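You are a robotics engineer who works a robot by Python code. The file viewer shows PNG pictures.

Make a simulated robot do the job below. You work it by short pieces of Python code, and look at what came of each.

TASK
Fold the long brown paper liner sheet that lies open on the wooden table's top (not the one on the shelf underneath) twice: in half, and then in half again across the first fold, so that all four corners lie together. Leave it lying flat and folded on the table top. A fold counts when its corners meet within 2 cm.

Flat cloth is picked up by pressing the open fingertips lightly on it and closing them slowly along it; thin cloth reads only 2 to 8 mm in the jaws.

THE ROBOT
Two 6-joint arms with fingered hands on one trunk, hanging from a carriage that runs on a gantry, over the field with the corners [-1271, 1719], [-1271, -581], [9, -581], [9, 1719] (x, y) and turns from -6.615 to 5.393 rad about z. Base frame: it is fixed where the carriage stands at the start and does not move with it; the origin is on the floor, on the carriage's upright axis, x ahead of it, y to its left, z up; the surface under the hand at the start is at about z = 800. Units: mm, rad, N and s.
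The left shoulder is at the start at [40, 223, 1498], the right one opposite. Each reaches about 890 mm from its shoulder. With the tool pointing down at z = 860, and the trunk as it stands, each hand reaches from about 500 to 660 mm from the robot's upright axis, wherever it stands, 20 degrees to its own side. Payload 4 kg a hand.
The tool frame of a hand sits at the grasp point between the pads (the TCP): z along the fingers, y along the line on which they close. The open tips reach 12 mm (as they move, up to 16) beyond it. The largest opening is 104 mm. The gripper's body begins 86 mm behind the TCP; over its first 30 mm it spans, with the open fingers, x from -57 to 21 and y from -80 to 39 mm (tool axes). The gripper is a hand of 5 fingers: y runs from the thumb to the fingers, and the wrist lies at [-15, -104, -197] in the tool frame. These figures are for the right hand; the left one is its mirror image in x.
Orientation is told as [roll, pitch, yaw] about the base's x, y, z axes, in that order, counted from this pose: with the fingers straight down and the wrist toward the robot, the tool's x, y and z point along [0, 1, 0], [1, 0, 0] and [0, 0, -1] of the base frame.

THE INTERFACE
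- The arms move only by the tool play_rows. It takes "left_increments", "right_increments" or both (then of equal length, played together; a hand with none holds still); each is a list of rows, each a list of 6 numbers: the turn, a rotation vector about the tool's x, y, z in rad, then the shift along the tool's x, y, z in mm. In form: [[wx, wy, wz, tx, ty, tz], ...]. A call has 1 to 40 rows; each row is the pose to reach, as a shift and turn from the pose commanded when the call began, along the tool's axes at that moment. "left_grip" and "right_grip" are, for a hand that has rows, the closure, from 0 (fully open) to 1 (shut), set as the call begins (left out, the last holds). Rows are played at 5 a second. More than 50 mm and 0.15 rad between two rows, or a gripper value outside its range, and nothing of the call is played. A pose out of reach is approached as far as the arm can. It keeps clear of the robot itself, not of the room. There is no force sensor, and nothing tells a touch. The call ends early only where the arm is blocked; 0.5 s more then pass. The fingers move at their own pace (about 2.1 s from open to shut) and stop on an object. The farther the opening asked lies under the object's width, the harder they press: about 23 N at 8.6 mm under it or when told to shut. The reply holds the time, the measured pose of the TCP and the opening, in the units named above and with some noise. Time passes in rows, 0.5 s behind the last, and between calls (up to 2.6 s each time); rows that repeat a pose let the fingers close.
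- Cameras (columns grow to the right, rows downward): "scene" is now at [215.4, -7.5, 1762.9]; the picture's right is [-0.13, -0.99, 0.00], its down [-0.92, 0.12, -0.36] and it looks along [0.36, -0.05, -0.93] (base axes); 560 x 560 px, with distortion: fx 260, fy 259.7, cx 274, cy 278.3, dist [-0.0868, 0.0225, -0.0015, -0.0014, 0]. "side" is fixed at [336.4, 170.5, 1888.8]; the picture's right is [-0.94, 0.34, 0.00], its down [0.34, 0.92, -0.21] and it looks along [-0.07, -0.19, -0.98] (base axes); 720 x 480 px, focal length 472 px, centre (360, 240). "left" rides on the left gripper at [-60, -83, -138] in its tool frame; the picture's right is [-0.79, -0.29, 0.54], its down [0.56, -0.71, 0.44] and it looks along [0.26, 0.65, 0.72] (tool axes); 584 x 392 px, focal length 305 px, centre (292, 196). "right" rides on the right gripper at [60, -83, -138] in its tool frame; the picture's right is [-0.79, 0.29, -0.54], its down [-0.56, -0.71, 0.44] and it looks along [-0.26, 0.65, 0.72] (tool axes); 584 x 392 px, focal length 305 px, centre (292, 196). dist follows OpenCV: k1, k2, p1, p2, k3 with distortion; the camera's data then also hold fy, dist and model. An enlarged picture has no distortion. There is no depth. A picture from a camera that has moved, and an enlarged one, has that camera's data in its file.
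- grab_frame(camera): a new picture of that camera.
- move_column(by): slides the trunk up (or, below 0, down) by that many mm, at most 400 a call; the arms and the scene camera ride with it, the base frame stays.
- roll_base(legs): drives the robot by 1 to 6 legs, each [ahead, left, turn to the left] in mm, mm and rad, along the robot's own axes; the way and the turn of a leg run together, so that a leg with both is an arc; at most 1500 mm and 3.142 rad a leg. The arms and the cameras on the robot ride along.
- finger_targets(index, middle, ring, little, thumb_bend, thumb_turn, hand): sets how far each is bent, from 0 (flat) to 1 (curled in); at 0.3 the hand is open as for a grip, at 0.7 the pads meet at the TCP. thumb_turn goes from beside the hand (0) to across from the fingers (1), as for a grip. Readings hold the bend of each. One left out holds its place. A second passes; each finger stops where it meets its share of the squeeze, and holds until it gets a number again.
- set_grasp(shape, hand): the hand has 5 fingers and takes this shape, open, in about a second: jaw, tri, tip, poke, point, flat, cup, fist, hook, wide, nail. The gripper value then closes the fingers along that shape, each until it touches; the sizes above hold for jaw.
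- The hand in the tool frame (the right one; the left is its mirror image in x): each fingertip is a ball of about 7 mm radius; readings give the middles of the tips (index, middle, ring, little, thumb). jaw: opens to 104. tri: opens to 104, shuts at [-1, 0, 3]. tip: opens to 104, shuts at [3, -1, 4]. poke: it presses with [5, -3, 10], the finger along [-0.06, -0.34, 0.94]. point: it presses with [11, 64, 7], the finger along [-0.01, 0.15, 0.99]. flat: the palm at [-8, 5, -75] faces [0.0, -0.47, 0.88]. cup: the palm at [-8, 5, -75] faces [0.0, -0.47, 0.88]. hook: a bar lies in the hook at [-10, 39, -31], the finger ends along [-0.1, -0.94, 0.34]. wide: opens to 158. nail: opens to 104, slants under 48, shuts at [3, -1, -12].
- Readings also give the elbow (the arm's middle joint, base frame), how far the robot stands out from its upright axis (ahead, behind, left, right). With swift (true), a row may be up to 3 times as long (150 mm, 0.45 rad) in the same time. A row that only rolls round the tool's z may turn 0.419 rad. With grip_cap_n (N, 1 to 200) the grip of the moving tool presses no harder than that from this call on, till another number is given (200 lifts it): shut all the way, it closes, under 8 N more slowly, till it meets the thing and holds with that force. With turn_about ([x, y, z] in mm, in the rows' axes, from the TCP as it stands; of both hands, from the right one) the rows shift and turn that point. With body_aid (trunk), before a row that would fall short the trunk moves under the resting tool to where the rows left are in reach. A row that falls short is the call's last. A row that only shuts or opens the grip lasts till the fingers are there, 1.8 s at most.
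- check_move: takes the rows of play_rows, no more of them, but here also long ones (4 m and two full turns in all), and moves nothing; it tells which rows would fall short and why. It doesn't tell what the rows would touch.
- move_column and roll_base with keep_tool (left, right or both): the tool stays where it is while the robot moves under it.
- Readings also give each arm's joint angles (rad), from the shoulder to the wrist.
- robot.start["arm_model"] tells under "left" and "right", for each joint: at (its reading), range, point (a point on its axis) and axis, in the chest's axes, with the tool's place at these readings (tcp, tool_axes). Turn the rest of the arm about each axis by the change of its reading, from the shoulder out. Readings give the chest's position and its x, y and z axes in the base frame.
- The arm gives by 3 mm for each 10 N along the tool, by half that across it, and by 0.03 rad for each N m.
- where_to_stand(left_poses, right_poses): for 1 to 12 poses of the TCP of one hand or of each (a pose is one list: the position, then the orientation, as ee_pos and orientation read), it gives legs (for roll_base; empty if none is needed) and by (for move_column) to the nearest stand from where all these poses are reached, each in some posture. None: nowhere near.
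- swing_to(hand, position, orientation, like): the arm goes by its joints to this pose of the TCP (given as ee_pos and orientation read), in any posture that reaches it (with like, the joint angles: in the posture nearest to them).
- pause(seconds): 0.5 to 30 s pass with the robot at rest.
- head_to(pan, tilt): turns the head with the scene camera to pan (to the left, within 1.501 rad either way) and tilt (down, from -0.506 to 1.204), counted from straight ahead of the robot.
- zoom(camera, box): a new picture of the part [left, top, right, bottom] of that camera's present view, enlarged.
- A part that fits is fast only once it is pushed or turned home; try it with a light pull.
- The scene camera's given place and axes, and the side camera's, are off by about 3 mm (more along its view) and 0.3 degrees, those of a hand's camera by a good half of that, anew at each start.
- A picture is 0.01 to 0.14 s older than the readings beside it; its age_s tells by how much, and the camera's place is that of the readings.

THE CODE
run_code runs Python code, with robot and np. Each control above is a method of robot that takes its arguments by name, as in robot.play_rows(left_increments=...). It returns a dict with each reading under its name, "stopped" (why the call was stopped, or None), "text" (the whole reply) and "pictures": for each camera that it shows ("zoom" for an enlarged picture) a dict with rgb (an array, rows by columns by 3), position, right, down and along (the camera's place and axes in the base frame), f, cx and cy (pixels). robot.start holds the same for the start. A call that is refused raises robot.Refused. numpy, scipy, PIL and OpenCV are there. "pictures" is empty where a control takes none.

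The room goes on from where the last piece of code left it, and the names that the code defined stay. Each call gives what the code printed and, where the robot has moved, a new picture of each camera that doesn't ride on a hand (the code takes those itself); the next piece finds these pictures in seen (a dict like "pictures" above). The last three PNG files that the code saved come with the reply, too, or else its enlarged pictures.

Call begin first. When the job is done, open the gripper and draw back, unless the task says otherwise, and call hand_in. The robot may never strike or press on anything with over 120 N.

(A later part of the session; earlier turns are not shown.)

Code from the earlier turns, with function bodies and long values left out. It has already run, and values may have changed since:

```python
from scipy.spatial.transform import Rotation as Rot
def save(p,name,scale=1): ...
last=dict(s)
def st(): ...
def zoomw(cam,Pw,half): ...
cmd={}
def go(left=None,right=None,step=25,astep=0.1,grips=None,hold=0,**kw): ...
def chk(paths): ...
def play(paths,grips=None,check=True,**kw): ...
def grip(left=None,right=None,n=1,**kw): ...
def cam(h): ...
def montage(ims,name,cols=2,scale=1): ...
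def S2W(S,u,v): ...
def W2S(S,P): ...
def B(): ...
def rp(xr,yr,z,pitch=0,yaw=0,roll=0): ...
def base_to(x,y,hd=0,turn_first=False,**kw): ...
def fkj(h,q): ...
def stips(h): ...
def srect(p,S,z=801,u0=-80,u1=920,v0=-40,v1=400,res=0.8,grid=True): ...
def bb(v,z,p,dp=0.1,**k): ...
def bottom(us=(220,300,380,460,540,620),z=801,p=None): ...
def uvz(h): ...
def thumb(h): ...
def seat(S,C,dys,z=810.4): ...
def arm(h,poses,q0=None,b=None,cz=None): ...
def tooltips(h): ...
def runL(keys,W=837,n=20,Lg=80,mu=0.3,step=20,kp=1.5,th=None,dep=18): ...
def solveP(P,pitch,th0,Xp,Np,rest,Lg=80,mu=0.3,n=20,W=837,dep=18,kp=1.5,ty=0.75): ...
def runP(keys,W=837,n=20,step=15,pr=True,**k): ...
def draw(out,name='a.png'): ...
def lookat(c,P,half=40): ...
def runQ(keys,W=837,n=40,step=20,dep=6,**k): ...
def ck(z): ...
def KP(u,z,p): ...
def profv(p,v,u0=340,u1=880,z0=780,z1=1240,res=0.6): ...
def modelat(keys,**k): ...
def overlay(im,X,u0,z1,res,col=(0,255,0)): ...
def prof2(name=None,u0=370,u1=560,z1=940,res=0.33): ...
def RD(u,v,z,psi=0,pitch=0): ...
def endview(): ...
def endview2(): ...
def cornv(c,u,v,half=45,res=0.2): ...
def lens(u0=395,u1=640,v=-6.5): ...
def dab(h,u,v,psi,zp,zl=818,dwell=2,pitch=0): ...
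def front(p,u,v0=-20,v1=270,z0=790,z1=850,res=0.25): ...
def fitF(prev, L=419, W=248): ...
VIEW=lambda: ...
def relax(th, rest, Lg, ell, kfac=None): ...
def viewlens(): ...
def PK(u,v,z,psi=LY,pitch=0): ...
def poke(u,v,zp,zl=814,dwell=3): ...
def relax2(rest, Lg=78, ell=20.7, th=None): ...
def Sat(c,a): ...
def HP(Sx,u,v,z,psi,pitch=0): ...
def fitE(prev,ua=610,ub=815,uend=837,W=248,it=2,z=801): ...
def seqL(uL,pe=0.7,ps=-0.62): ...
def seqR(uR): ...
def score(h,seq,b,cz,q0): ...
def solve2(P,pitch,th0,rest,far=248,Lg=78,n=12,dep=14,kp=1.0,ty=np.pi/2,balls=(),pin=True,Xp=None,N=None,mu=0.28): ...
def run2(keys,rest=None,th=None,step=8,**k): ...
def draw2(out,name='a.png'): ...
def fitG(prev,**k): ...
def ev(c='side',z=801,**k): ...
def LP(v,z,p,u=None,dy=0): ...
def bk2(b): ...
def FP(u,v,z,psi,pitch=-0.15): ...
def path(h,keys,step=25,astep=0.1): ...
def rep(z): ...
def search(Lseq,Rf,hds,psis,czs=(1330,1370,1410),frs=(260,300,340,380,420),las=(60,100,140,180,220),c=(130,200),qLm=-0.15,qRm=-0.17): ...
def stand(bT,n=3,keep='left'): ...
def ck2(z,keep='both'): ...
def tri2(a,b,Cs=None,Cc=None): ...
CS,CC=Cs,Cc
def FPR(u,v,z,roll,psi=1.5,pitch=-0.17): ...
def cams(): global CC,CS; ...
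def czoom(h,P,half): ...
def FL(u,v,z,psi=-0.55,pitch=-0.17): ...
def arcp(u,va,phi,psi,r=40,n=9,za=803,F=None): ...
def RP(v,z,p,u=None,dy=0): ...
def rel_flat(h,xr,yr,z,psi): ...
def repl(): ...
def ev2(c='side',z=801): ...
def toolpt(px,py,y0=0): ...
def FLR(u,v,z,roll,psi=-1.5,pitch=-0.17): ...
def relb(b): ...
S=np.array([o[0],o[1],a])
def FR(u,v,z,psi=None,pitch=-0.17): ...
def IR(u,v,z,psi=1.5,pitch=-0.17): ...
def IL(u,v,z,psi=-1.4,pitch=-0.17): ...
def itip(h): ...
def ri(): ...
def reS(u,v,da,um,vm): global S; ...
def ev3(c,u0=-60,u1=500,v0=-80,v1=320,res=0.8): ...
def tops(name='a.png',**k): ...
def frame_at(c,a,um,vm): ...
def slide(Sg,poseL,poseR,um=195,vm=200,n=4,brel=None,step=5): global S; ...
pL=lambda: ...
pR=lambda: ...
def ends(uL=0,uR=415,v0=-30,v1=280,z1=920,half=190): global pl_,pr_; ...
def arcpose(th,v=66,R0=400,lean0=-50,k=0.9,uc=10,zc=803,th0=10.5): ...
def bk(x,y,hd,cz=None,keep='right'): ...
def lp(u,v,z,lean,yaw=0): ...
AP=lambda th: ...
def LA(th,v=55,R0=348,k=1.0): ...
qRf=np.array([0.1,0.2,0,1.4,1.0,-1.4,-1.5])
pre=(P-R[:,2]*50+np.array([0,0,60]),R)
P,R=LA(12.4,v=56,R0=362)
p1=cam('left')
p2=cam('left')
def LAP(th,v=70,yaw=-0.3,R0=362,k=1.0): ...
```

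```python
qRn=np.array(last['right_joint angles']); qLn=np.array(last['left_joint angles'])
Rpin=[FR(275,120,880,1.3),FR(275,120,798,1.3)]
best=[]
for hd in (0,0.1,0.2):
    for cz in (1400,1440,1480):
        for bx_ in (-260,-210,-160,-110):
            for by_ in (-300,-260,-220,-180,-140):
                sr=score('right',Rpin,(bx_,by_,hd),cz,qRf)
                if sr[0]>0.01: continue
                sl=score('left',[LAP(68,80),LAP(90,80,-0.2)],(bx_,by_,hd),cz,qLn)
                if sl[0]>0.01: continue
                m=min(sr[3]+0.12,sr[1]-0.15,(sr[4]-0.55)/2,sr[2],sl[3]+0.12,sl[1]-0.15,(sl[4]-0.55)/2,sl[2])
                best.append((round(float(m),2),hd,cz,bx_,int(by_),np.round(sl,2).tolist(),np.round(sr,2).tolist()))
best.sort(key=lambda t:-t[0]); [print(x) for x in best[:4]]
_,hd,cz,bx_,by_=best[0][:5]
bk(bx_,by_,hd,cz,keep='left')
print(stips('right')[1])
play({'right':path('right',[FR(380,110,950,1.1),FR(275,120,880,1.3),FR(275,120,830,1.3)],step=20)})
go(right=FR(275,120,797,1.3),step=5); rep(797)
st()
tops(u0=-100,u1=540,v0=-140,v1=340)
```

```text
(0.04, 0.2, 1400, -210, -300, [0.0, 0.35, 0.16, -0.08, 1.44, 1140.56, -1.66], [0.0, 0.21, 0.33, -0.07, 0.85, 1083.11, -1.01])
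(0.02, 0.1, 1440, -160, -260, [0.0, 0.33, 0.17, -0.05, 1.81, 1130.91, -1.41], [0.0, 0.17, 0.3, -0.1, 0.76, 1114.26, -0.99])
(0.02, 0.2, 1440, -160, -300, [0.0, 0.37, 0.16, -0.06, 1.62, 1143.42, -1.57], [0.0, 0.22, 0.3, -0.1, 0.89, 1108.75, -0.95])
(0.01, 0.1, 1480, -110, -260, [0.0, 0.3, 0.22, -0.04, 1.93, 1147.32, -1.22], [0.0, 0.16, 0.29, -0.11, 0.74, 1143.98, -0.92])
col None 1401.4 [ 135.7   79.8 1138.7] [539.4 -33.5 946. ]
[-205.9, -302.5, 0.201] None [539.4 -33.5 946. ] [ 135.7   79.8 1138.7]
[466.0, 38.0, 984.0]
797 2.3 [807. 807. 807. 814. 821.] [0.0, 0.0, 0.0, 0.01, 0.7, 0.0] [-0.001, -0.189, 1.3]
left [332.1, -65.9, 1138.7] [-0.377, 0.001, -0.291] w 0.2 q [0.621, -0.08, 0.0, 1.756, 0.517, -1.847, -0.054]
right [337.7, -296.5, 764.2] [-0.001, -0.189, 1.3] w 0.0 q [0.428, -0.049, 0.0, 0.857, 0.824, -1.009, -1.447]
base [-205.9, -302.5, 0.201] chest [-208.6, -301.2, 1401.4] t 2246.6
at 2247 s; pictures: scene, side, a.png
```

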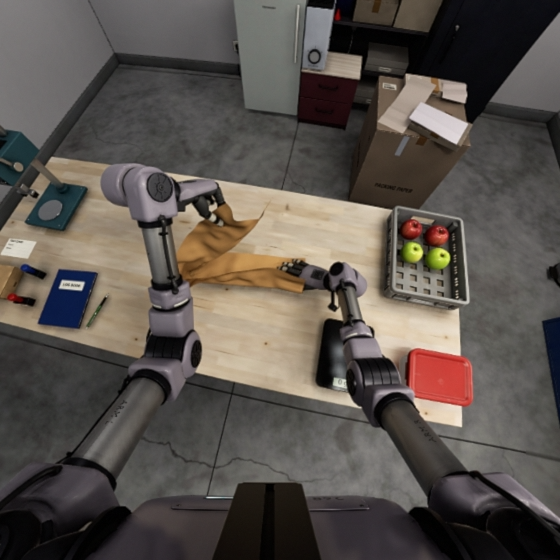

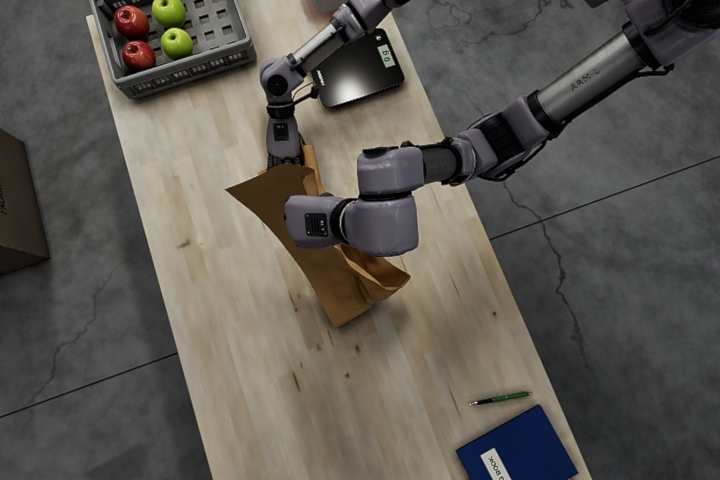

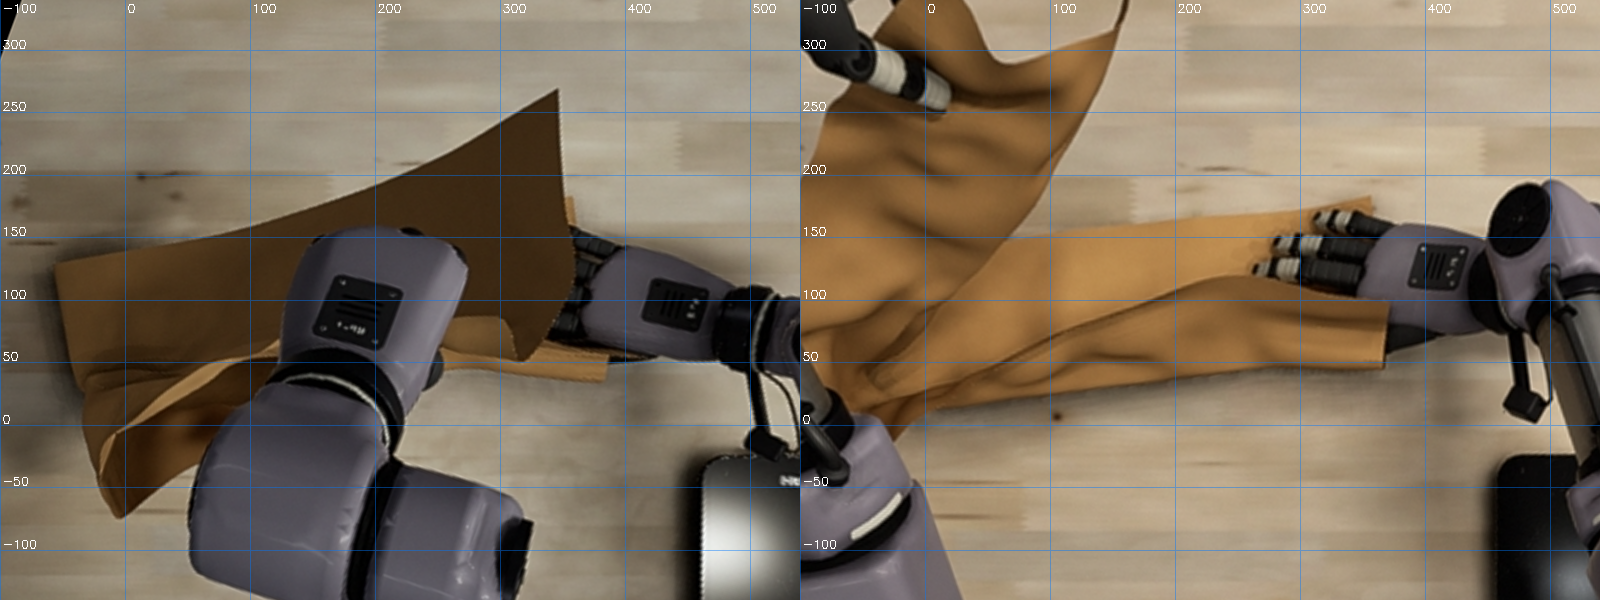

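```python
def LB(th,v=80,yaw=-0.2,R0=376,lean=None):
    t=np.radians(th); ln=min(21.6+(th-62.5)*0.9,72) if lean is None else lean
    return lp(-40+R0*np.cos(t),v,803+R0*np.sin(t),ln,yaw)
play({'left':path('left',[LB(t) for t in (68,75,82,90)],step=10,astep=0.05)})
a0=zoomw('scene',np.r_[S2W(S,50,100),920],130)
def findb(Ls,Rs,hds=(0,0.1,0.2),czs=(1340,1380,1420,1460),xs=(-210,-140,-70,0),ys=(-200,-140,-80,-20,40,100),n=3):
    qRn=np.array(last['right_joint angles']); qLn=np.array(last['left_joint angles']); best=[]
    for hd in hds:
        for cz in czs:
            for bx_ in xs:
                for by_ in ys:
                    m=1; sr=sl=[]
                    if Rs:
                        sr=score('right',Rs,(bx_,by_,hd),cz,qRn)
                        if sr[0]>0.01: continue
                        m=min(m,sr[3]+0.12,sr[1]-0.15,(sr[4]-0.55)/2,sr[2])
                        if m<-0.1: continue
                    if Ls:
                        sl=score('left',Ls,(bx_,by_,hd),cz,qLn)
                        if sl[0]>0.01: continue
                        m=min(m,sl[3]+0.12,sl[1]-0.15,(sl[4]-0.55)/2,sl[2])
                    best.append((round(float(m),2),hd,cz,bx_,int(by_),np.round(sl,2).tolist(),np.round(sr,2).tolist()))
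    best.sort(key=lambda t:-t[0]); [print(x) for x in best[:n]]
    return best[0]
b_=findb([LB(90),LB(110),LB(130)],[cmd['right']])
montage([a0,zoomw('side',np.r_[S2W(S,50,100),900],190)],'a.png')
```

```text
(0.11, 0.2, 1380, -70, -80, [0.0, 0.26, 0.18, 0.2, 1.33, 1069.31, -1.25], [0.0, 0.35, 0.83, 0.43, 1.56, 1066.49, -1.11])
(0.11, 0.2, 1420, -70, -80, [0.0, 0.26, 0.22, 0.17, 1.22, 1097.44, -1.27], [0.0, 0.32, 0.78, 0.38, 1.37, 1098.8, -1.09])
(0.1, 0.1, 1340, -140, -80, [0.0, 0.25, 0.27, 0.31, 1.23, 1064.36, -1.27], [0.0, 0.36, 0.69, 0.31, 1.41, 1019.34, -1.32])
at 2253 s; pictures: scene, side, a.png
```

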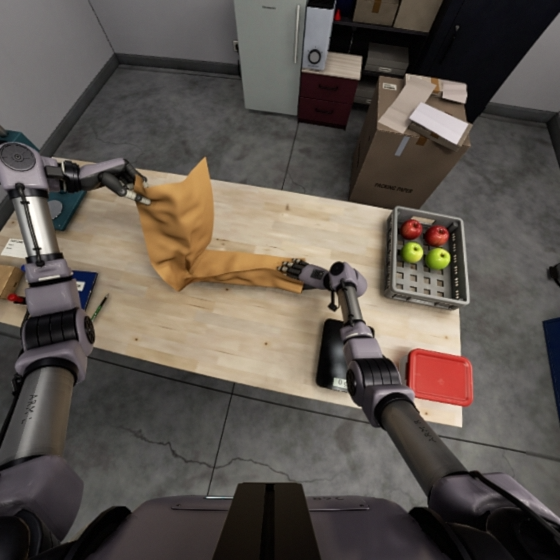

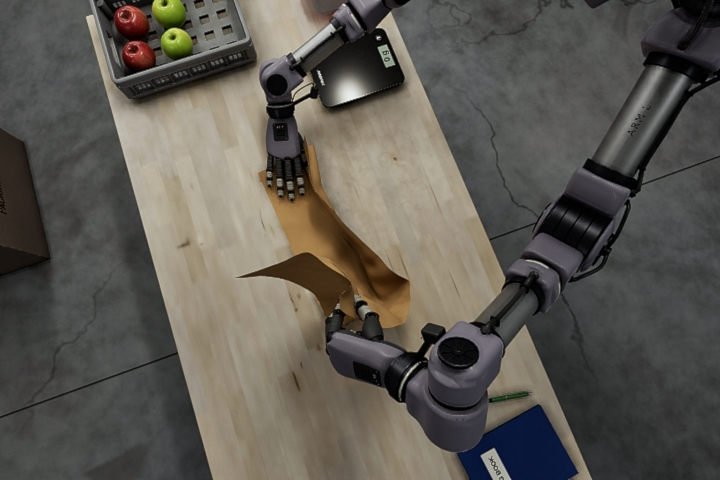

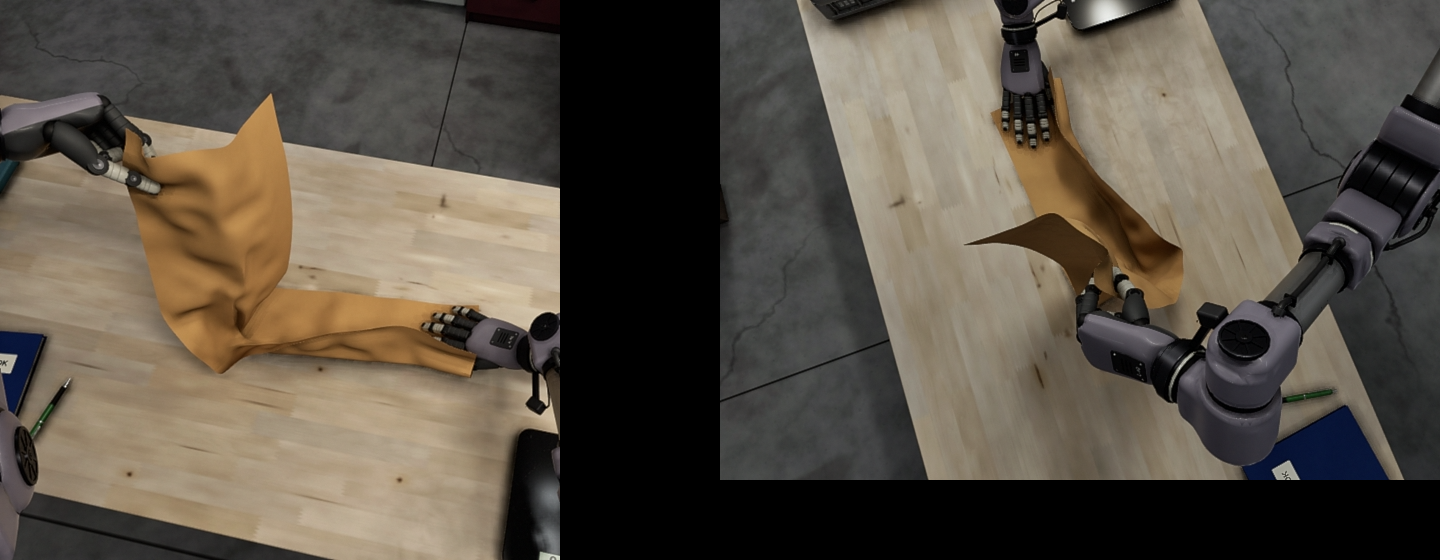

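```python
bk(-100,-80,0.15,1390,keep='both')
go(right=FR(275,120,797,1.3),step=5)
play({'left':path('left',[LB(t) for t in (97,104,111,118)],step=10,astep=0.05)})
a0=zoomw('scene',np.r_[S2W(S,0,100),900],150)
play({'left':path('left',[LB(t,v=70) for t in (125,132)],step=10,astep=0.05)})
st()
montage([a0,zoomw('scene',np.r_[S2W(S,0,100),900],150),zoomw('side',np.r_[S2W(S,0,100),900],190)],'a.png',cols=3,scale=0.8)
```

```text
col None 1392.7 [ -38.2   81.9 1178.1] [368.1  85.8 766.7]
[-99.0, -77.9, 0.144] None [368.1  85.8 766.7] [ -38.2   81.9 1178.1]
left [321.5, 361.1, 1083.0] [-1.26, -0.008, -0.2] w 0.2 q [0.365, 0.805, 0.0, 1.199, 2.066, -1.536, -0.089]
right [338.7, -295.5, 766.3] [-0.007, -0.202, 1.303] w 96.0 q [0.009, 0.356, 0.0, 1.36, 1.225, -1.185, -1.491]
base [-99.0, -77.9, 0.144] chest [-100.2, -76.5, 1392.7] t 2273.9
at 2275 s; pictures: scene, side, a.png
```

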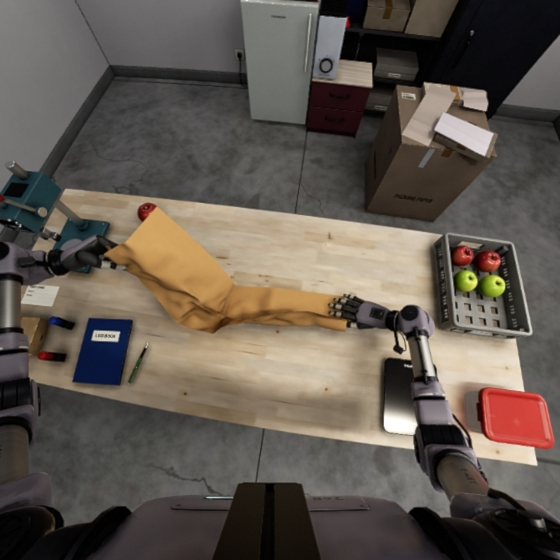

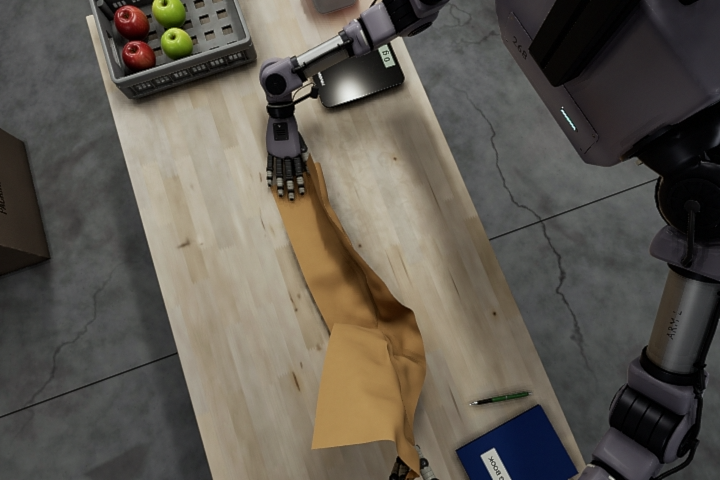

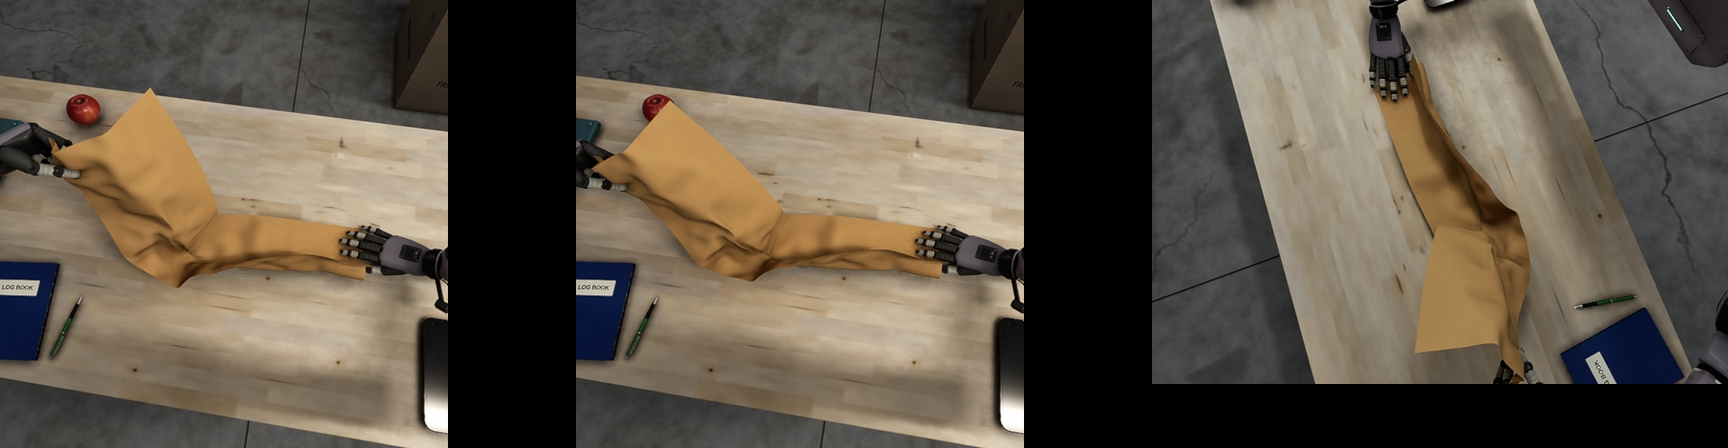

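```python
go(left=lp(-285,70,1020,72,-0.15),right=FR(320,125,797,1.3),step=8)
a0=zoomw('scene',np.r_[S2W(S,0,100),850],150)
go(left=lp(-318,65,930,72,-0.1),right=FR(345,130,797,1.3),step=8)
st()
montage([a0,zoomw('scene',np.r_[S2W(S,0,100),850],150),zoomw('side',np.r_[S2W(S,0,100),850],190)],'a.png',cols=3,scale=0.8)
save(cam('left'),'b.png',1.3)
```

```text
Traceback (most recent call last):
  File "code310", line 3, in <module>
    go(left=lp(-318,65,930,72,-0.1),right=FR(345,130,797,1.3),step=8)
    ~~^^^^^^^^^^^^^^^^^^^^^^^^^^^^^^^^^^^^^^^^^^^^^^^^^^^^^^^^^^^^^^^
  File "code7", line 39, in go
    return play({h:interp(cmd[h],t,n)+[t]*hold for h,t in T.items()},grips,**kw)
  File "code9", line 12, in play
    if bad: raise RuntimeError('would fall short: %s'%bad)
            ^^^^^^^^^^^^^^^^^^^^^^^^^^^^^^^^^^^^^^^^^^^^^^
RuntimeError: would fall short: [('left hand would fall short', 'row 9, 10, 11, 12 (row 9: the arm is stretched; short by 4.0 mm and 0.0 rad; the last pose is in reach with the trunk moved by -150.0 mm; with body_aid the robot looks for a place from which the rows are in reach)')]
at 2278 s; pictures: scene, side, 3738_zoom.png
```

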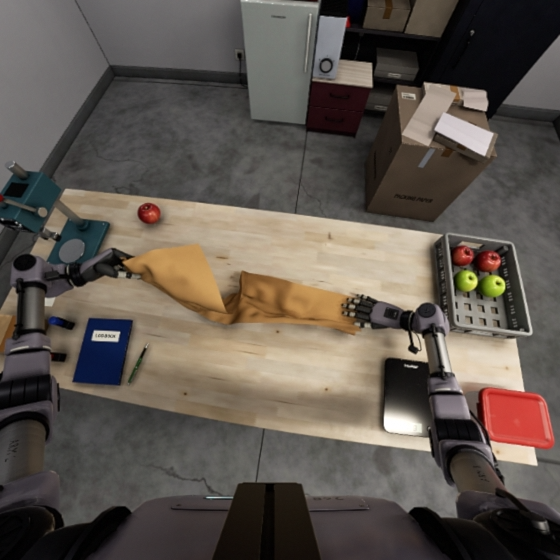

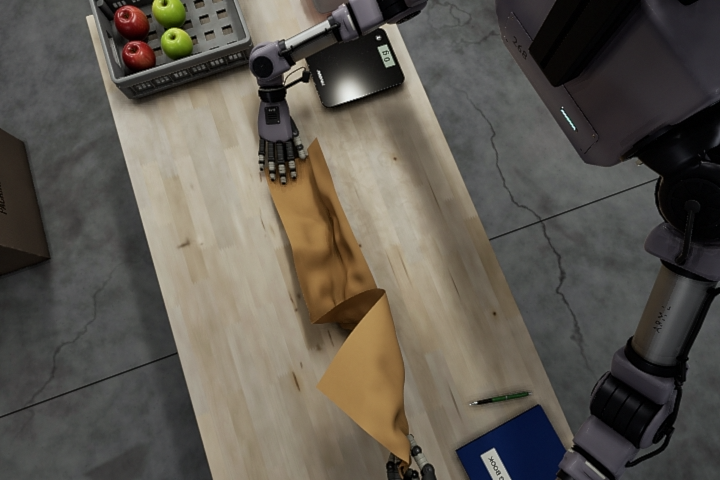

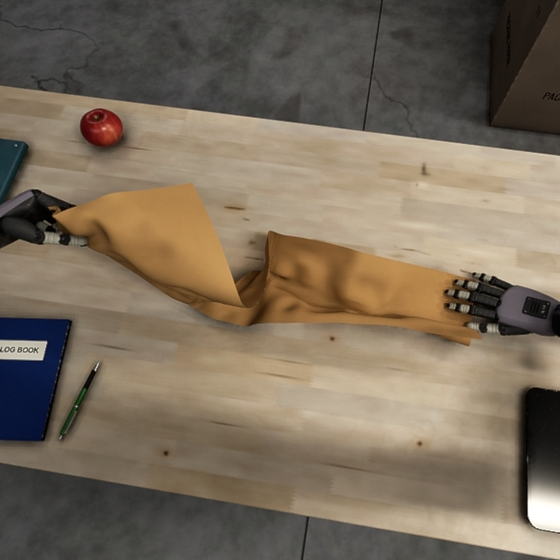

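```python
bk(-70,-20,0.12,1320,keep='both')
go(right=FR(320,125,796,1.3),step=5)
go(left=lp(-325,60,980,72,-0.1),step=6)
a0=zoomw('scene',np.r_[S2W(S,0,100),850],150)
go(left=lp(-355,55,950,72,-0.1),step=5)
st()
montage([a0,zoomw('scene',np.r_[S2W(S,0,100),850],150),zoomw('side',np.r_[S2W(S,0,100),850],190)],'a.png',cols=3,scale=0.8)
montage([cam('left'),cam('right')],'b.png')
```

```text
col None 1320.9 [-284.8   71.5 1020.9] [412.1  91.9 767.6]
[-72.0, -19.5, 0.119] None [412.1  91.9 767.6] [-284.8   71.5 1020.9]
left [307.2, 423.6, 950.1] [-1.262, -0.001, -0.099] w 0.2 q [0.094, 0.897, 0.0, 1.234, 2.243, -1.361, -0.26]
right [343.4, -341.0, 766.1] [-0.011, -0.21, 1.302] w 0.0 q [-0.126, 0.681, 0.0, 1.538, 1.543, -1.187, -1.445]
base [-72.0, -19.5, 0.119] chest [-69.7, -19.4, 1321.4] t 2292.7
at 2294 s; pictures: scene, side, a.png, b.png
```

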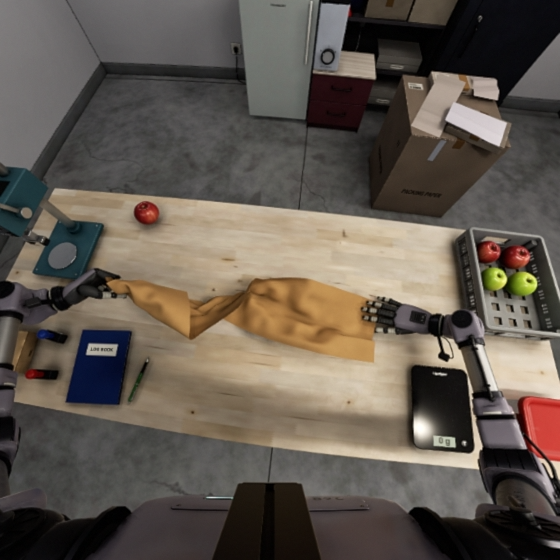

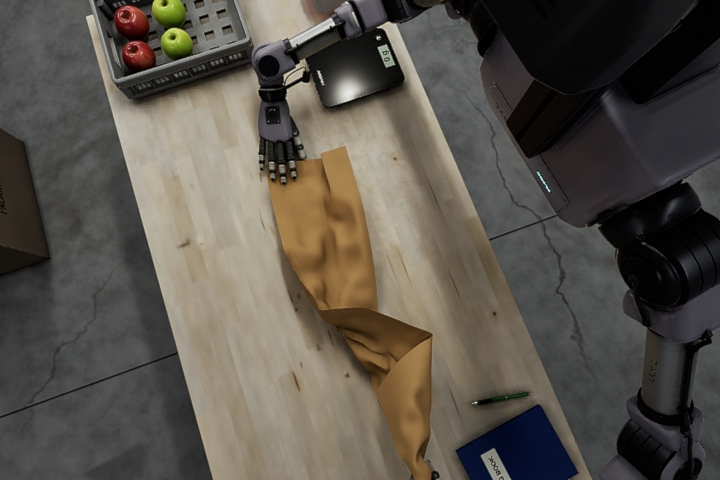

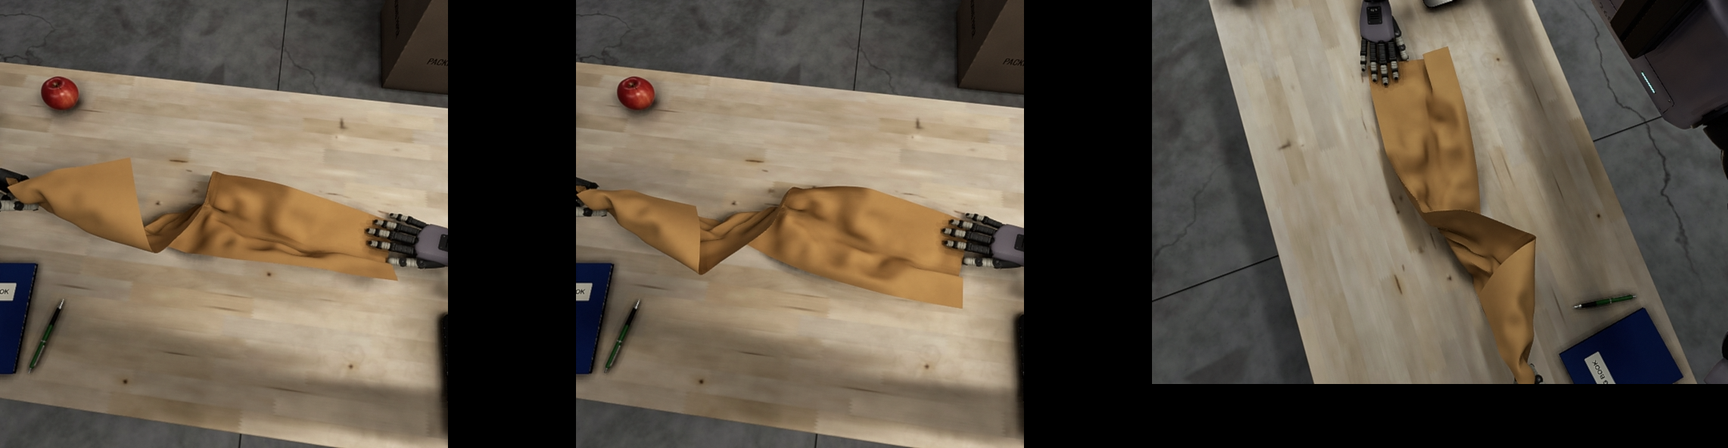

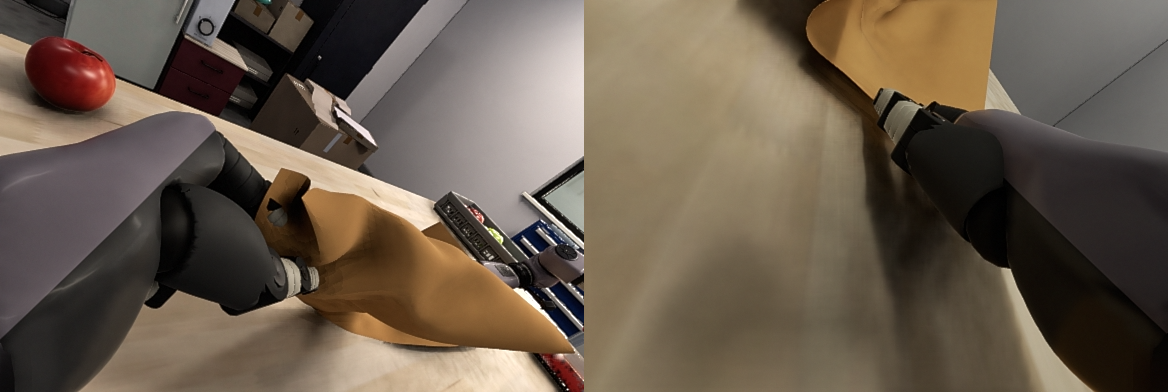

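```python
tg=[lp(-320,65,990,88,-0.1),lp(-280,75,1040,100,-0.1)]
print(chk({'left':path('left',tg)}))
play({'left':path('left',tg[:1],step=8,astep=0.05)})
a0=zoomw('scene',np.r_[S2W(S,0,100),850],150)
play({'left':path('left',tg[1:],step=8,astep=0.05)})
st()
montage([a0,zoomw('scene',np.r_[S2W(S,0,100),850],150),zoomw('side',np.r_[S2W(S,0,100),850],190)],'a.png',cols=3,scale=0.8)
montage([cam('left'),cam('right')],'b.png')
```

```text
[]
left [327.5, 349.0, 1040.8] [-1.744, -0.002, -0.098] w 0.2 q [0.04, 0.84, 0.0, 1.407, 2.58, -1.272, -0.012]
right [343.3, -341.1, 766.2] [-0.009, -0.212, 1.303] w 0.0 q [-0.126, 0.682, 0.0, 1.538, 1.543, -1.187, -1.445]
base [-72.0, -19.5, 0.119] chest [-69.7, -19.4, 1321.4] t 2298.4
at 2300 s; pictures: scene, side, a.png, b.png
```

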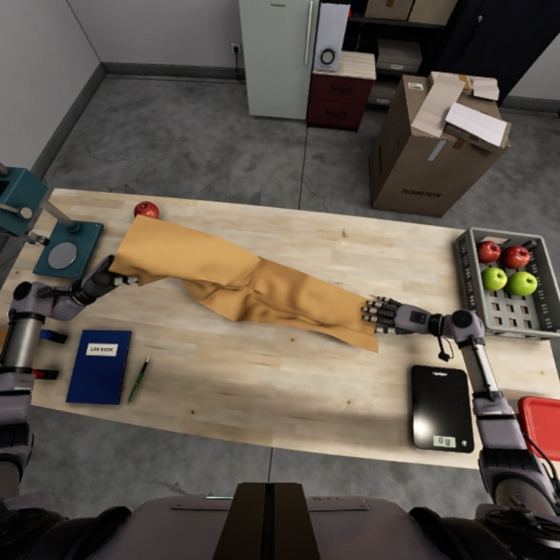

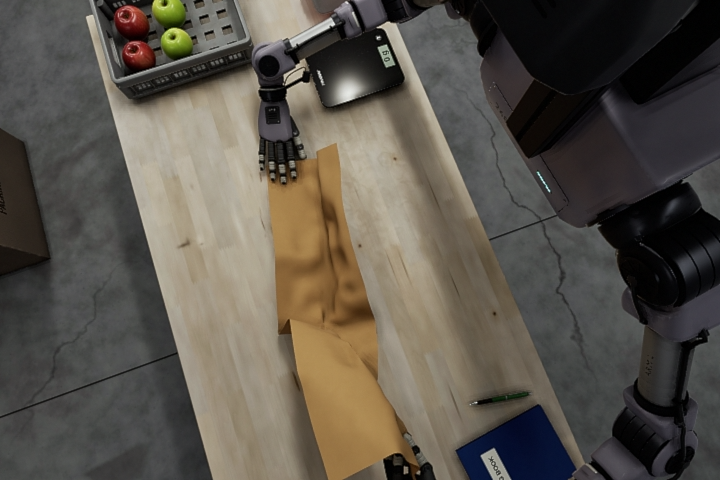

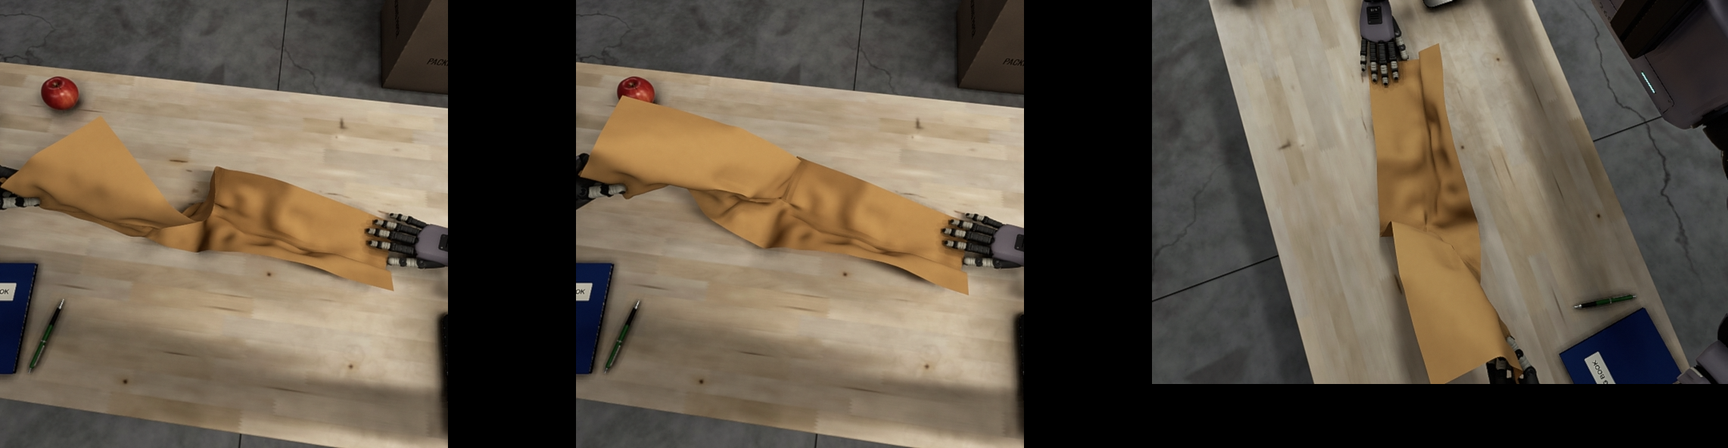

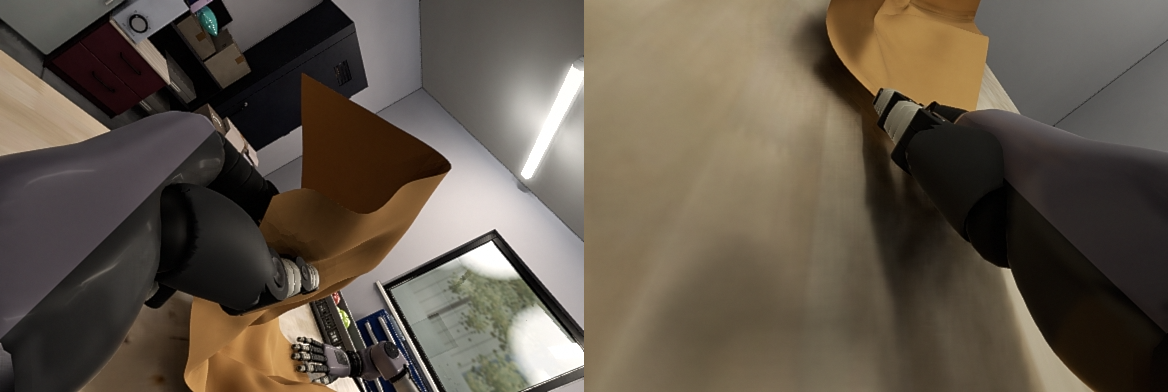

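```python
tg=[lp(-315,70,1000,106,-0.1),lp(-335,68,975,108,-0.1)]
print(chk({'left':path('left',tg)}))
play({'left':path('left',tg,step=8,astep=0.05)})
a0=zoomw('scene',np.r_[S2W(S,0,100),850],150); s0=zoomw('side',np.r_[S2W(S,0,100),850],190)
st()
montage([a0,s0],'a.png',cols=2)
montage([cam('left'),cam('right')],'b.png')
```

```text
[]
left [318.6, 406.5, 975.2] [-1.883, -0.001, -0.098] w 0.2 q [0.291, 0.696, 0.0, 0.784, 2.499, -1.695, -0.11]
right [343.3, -341.1, 766.1] [-0.009, -0.21, 1.303] w 0.0 q [-0.126, 0.681, 0.0, 1.538, 1.541, -1.187, -1.445]
base [-72.0, -19.5, 0.119] chest [-69.7, -19.4, 1321.4] t 2302.3
at 2303 s; pictures: scene, side, a.png, b.png
```

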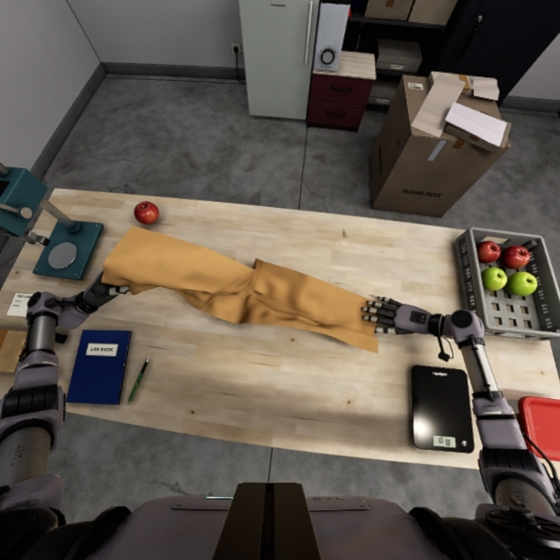

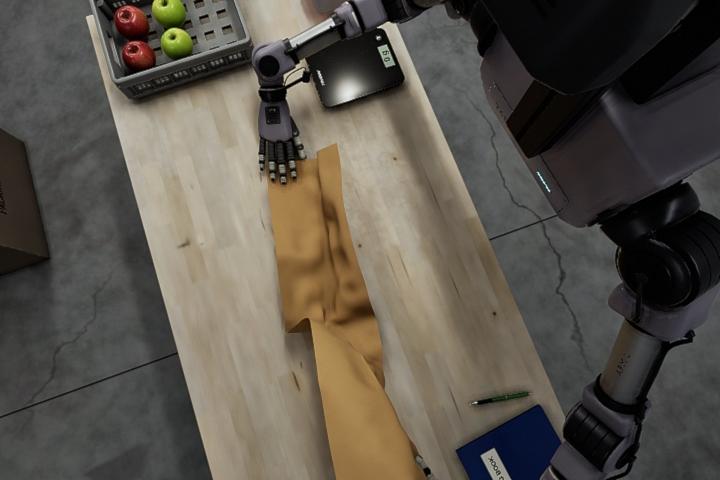

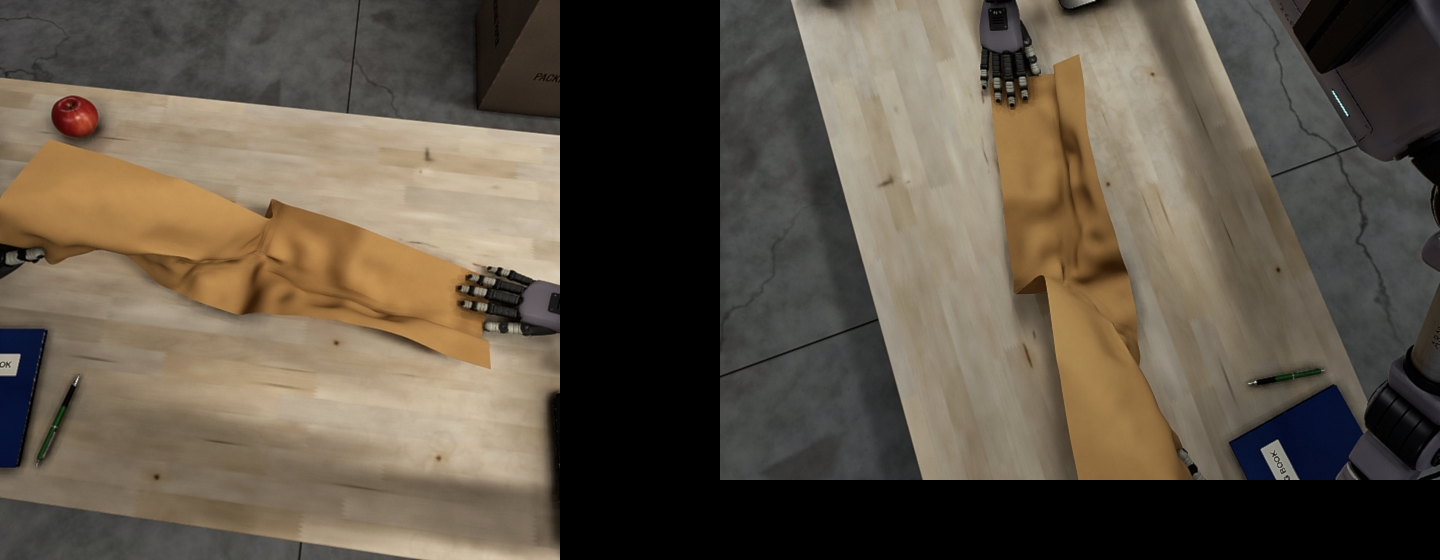

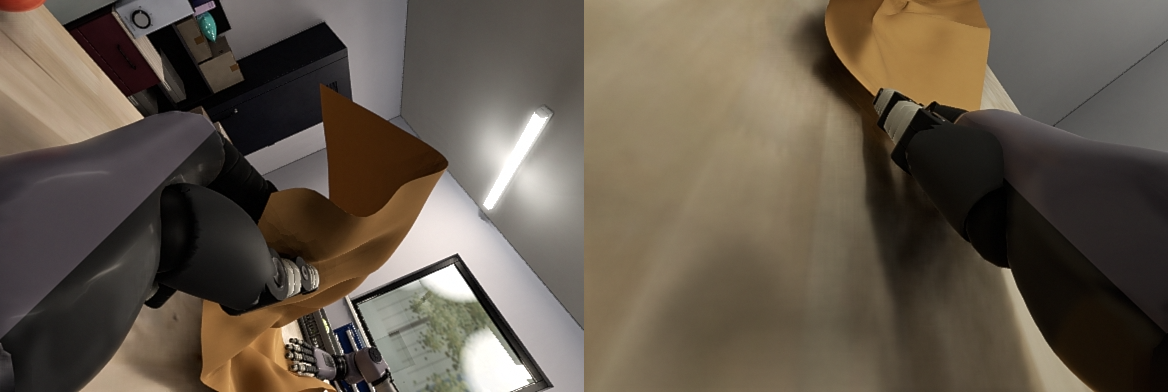

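```python
grip(left=0.3,n=6)
tg=[lp(-375,60,985,90,-0.1),lp(-405,50,1010,70,-0.1),lp(-400,0,1080,45,-0.1)]
print(chk({'left':path('left',tg)}))
play({'left':path('left',tg,step=10,astep=0.07)})
st()
def wide(name='a.png',u0=-480,u1=480,v0=-100,v1=330,res=0.9):
    ps=robot.grab_frame(camera='side')['pictures']['side']
    ps=zoomw('side',np.r_[S2W(S,(u0+u1)/2,(v0+v1)/2),800],min(239,(u1-u0)*0.25)); pc=zoomw('scene',np.r_[S2W(S,(u0+u1)/2,(v0+v1)/2),800],min(279,(u1-u0)*0.19))
    montage([srect(p,S,z=801,u0=u0,u1=u1,v0=v0,v1=v1,res=res) for p in (ps,pc)],name,cols=1)
wide()
montage([cam('left'),cam('right')],'b.png')
```

```text
[('left hand would fall short', 'row 12, 13 (row 12: joint 4 at its end (1 is at the shoulder); short by 17.0 mm and 0.087 rad; the last pose is in reach with the trunk moved by 100.0 mm; with body_aid the robot looks for a place from which the rows are in reach)')]
Traceback (most recent call last):
  File "code314", line 4, in <module>
    play({'left':path('left',tg,step=10,astep=0.07)})
    ~~~~^^^^^^^^^^^^^^^^^^^^^^^^^^^^^^^^^^^^^^^^^^^^^
  File "code9", line 12, in play
    if bad: raise RuntimeError('would fall short: %s'%bad)
            ^^^^^^^^^^^^^^^^^^^^^^^^^^^^^^^^^^^^^^^^^^^^^^
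RuntimeError: would fall short: [('left hand would fall short', 'row 16, 17, 18, 19 (row 16: joint 4 at its end (1 is at the shoulder); short by 6.0 mm and 0.017 rad; the last pose is in reach with the trunk moved by 100.0 mm; with body_aid the robot looks for a place from which the rows are in reach)')]
at 2306 s; pictures: scene, side
```

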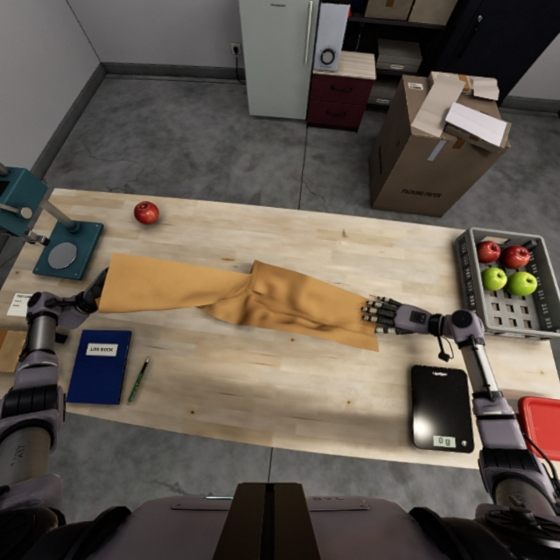

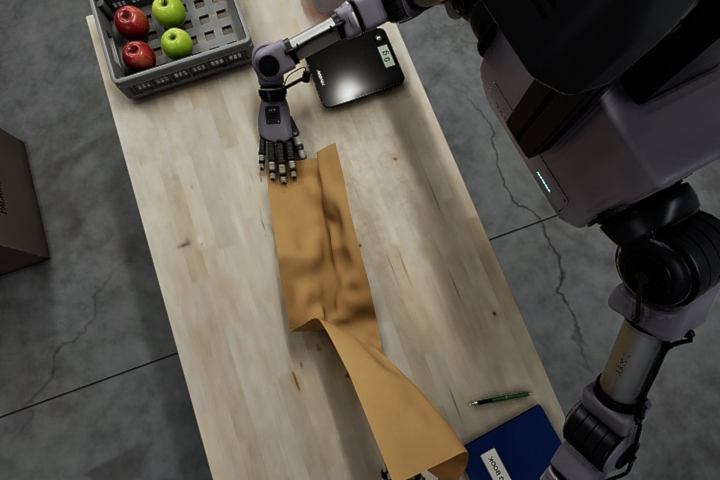

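```python
tg=[lp(-365,95,965,95,-0.1),lp(-420,90,975,76,-0.1)]
print(chk({'left':path('left',tg)}))
play({'left':path('left',tg,step=8,astep=0.07)})
st()
def wide(name='a.png',u0=-480,u1=480,v0=-100,v1=330,res=0.9):
    ps=zoomw('side',np.r_[S2W(S,(u0+u1)/2,(v0+v1)/2),800],min(239,(u1-u0)*0.25)); pc=zoomw('scene',np.r_[S2W(S,(u0+u1)/2,(v0+v1)/2),800],min(279,(u1-u0)*0.19))
    montage([srect(p,S,z=801,u0=u0,u1=u1,v0=v0,v1=v1,res=res) for p in (ps,pc)],name,cols=1)
wide()
montage([cam('left'),cam('right')],'b.png')
```

```text
[]
left [340.3, 490.2, 975.3] [-1.327, 0.0, -0.095] w 73.7 q [0.531, 0.819, 0.0, 0.691, 2.044, -1.7, -0.312]
right [345.5, -339.6, 765.2] [-0.007, -0.21, 1.301] w 0.0 q [-0.129, 0.686, 0.0, 1.545, 1.545, -1.185, -1.44]
base [-72.0, -19.5, 0.119] chest [-69.7, -20.1, 1319.9] t 2309.3
at 2310 s; pictures: scene, side, a.png, b.png
```

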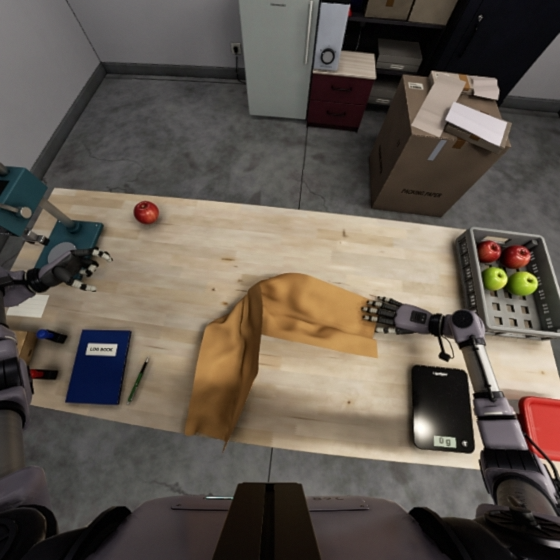

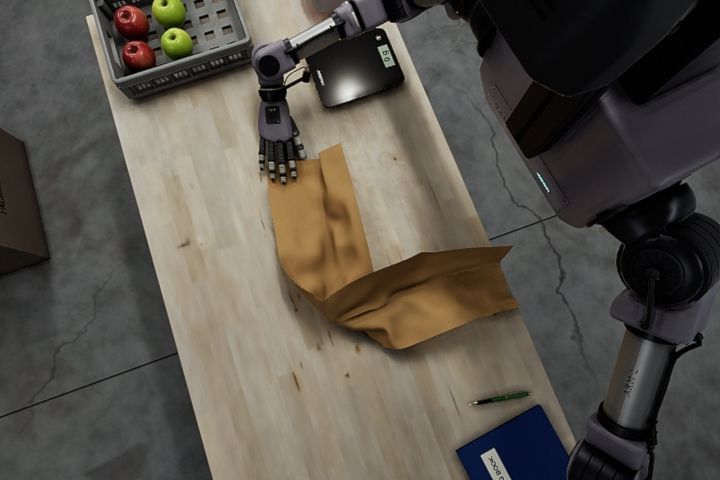

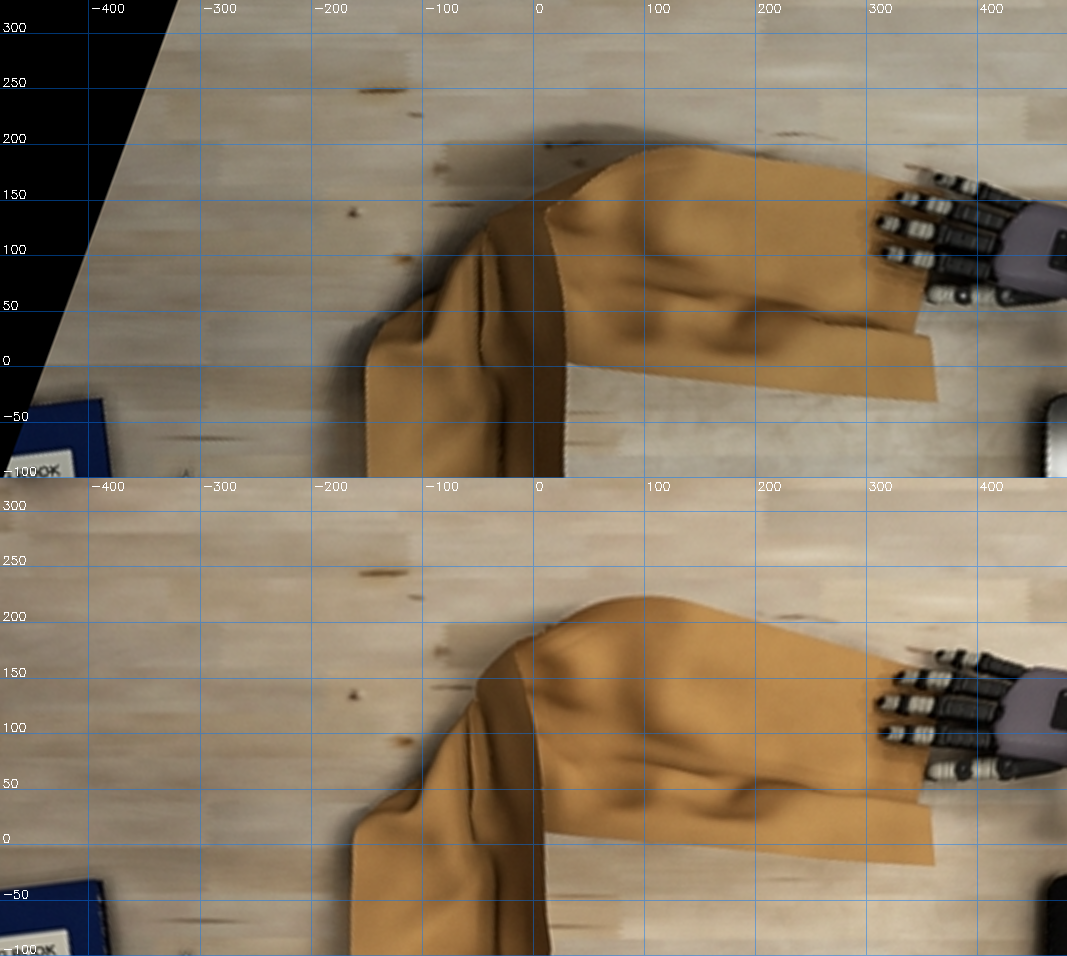

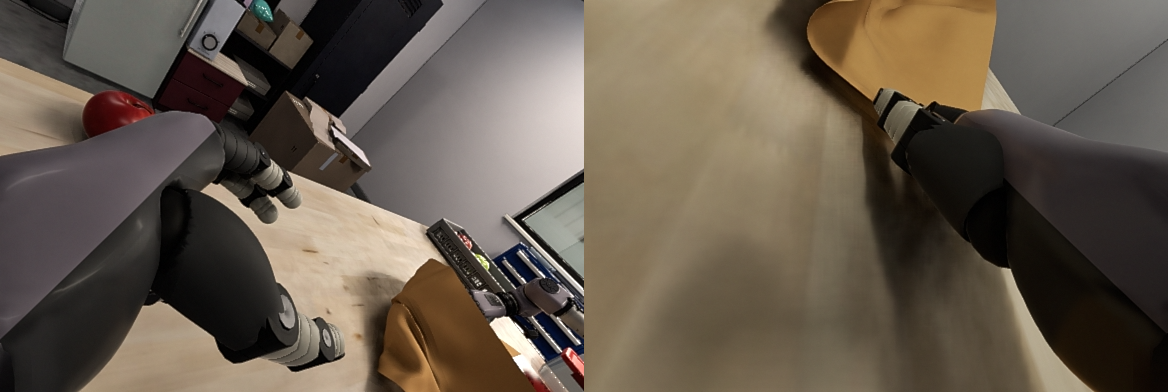

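```python
cams(); print(CS,CC)
def tops(name='a.png',u0=-60,u1=500,v0=-80,v1=320,res=0.8):
    c=np.r_[S2W(S,(u0+u1)/2,(v0+v1)/2),800]; k=max(u1-u0,v1-v0)/560
    montage([srect(zoomw(cn,c,min(mx,h*k)),S,z=801,u0=u0,u1=u1,v0=v0,v1=v1,res=res) for cn,h,mx in (('side',150,239),('scene',115,279))],name,cols=2)
tops(u0=-250,u1=200,v0=-340,v1=260,res=0.7)
```

```text
[-100.5   84.4 1888.8] [  63.3 -108.  1585.4]
at 2310 s; pictures: a.png
```

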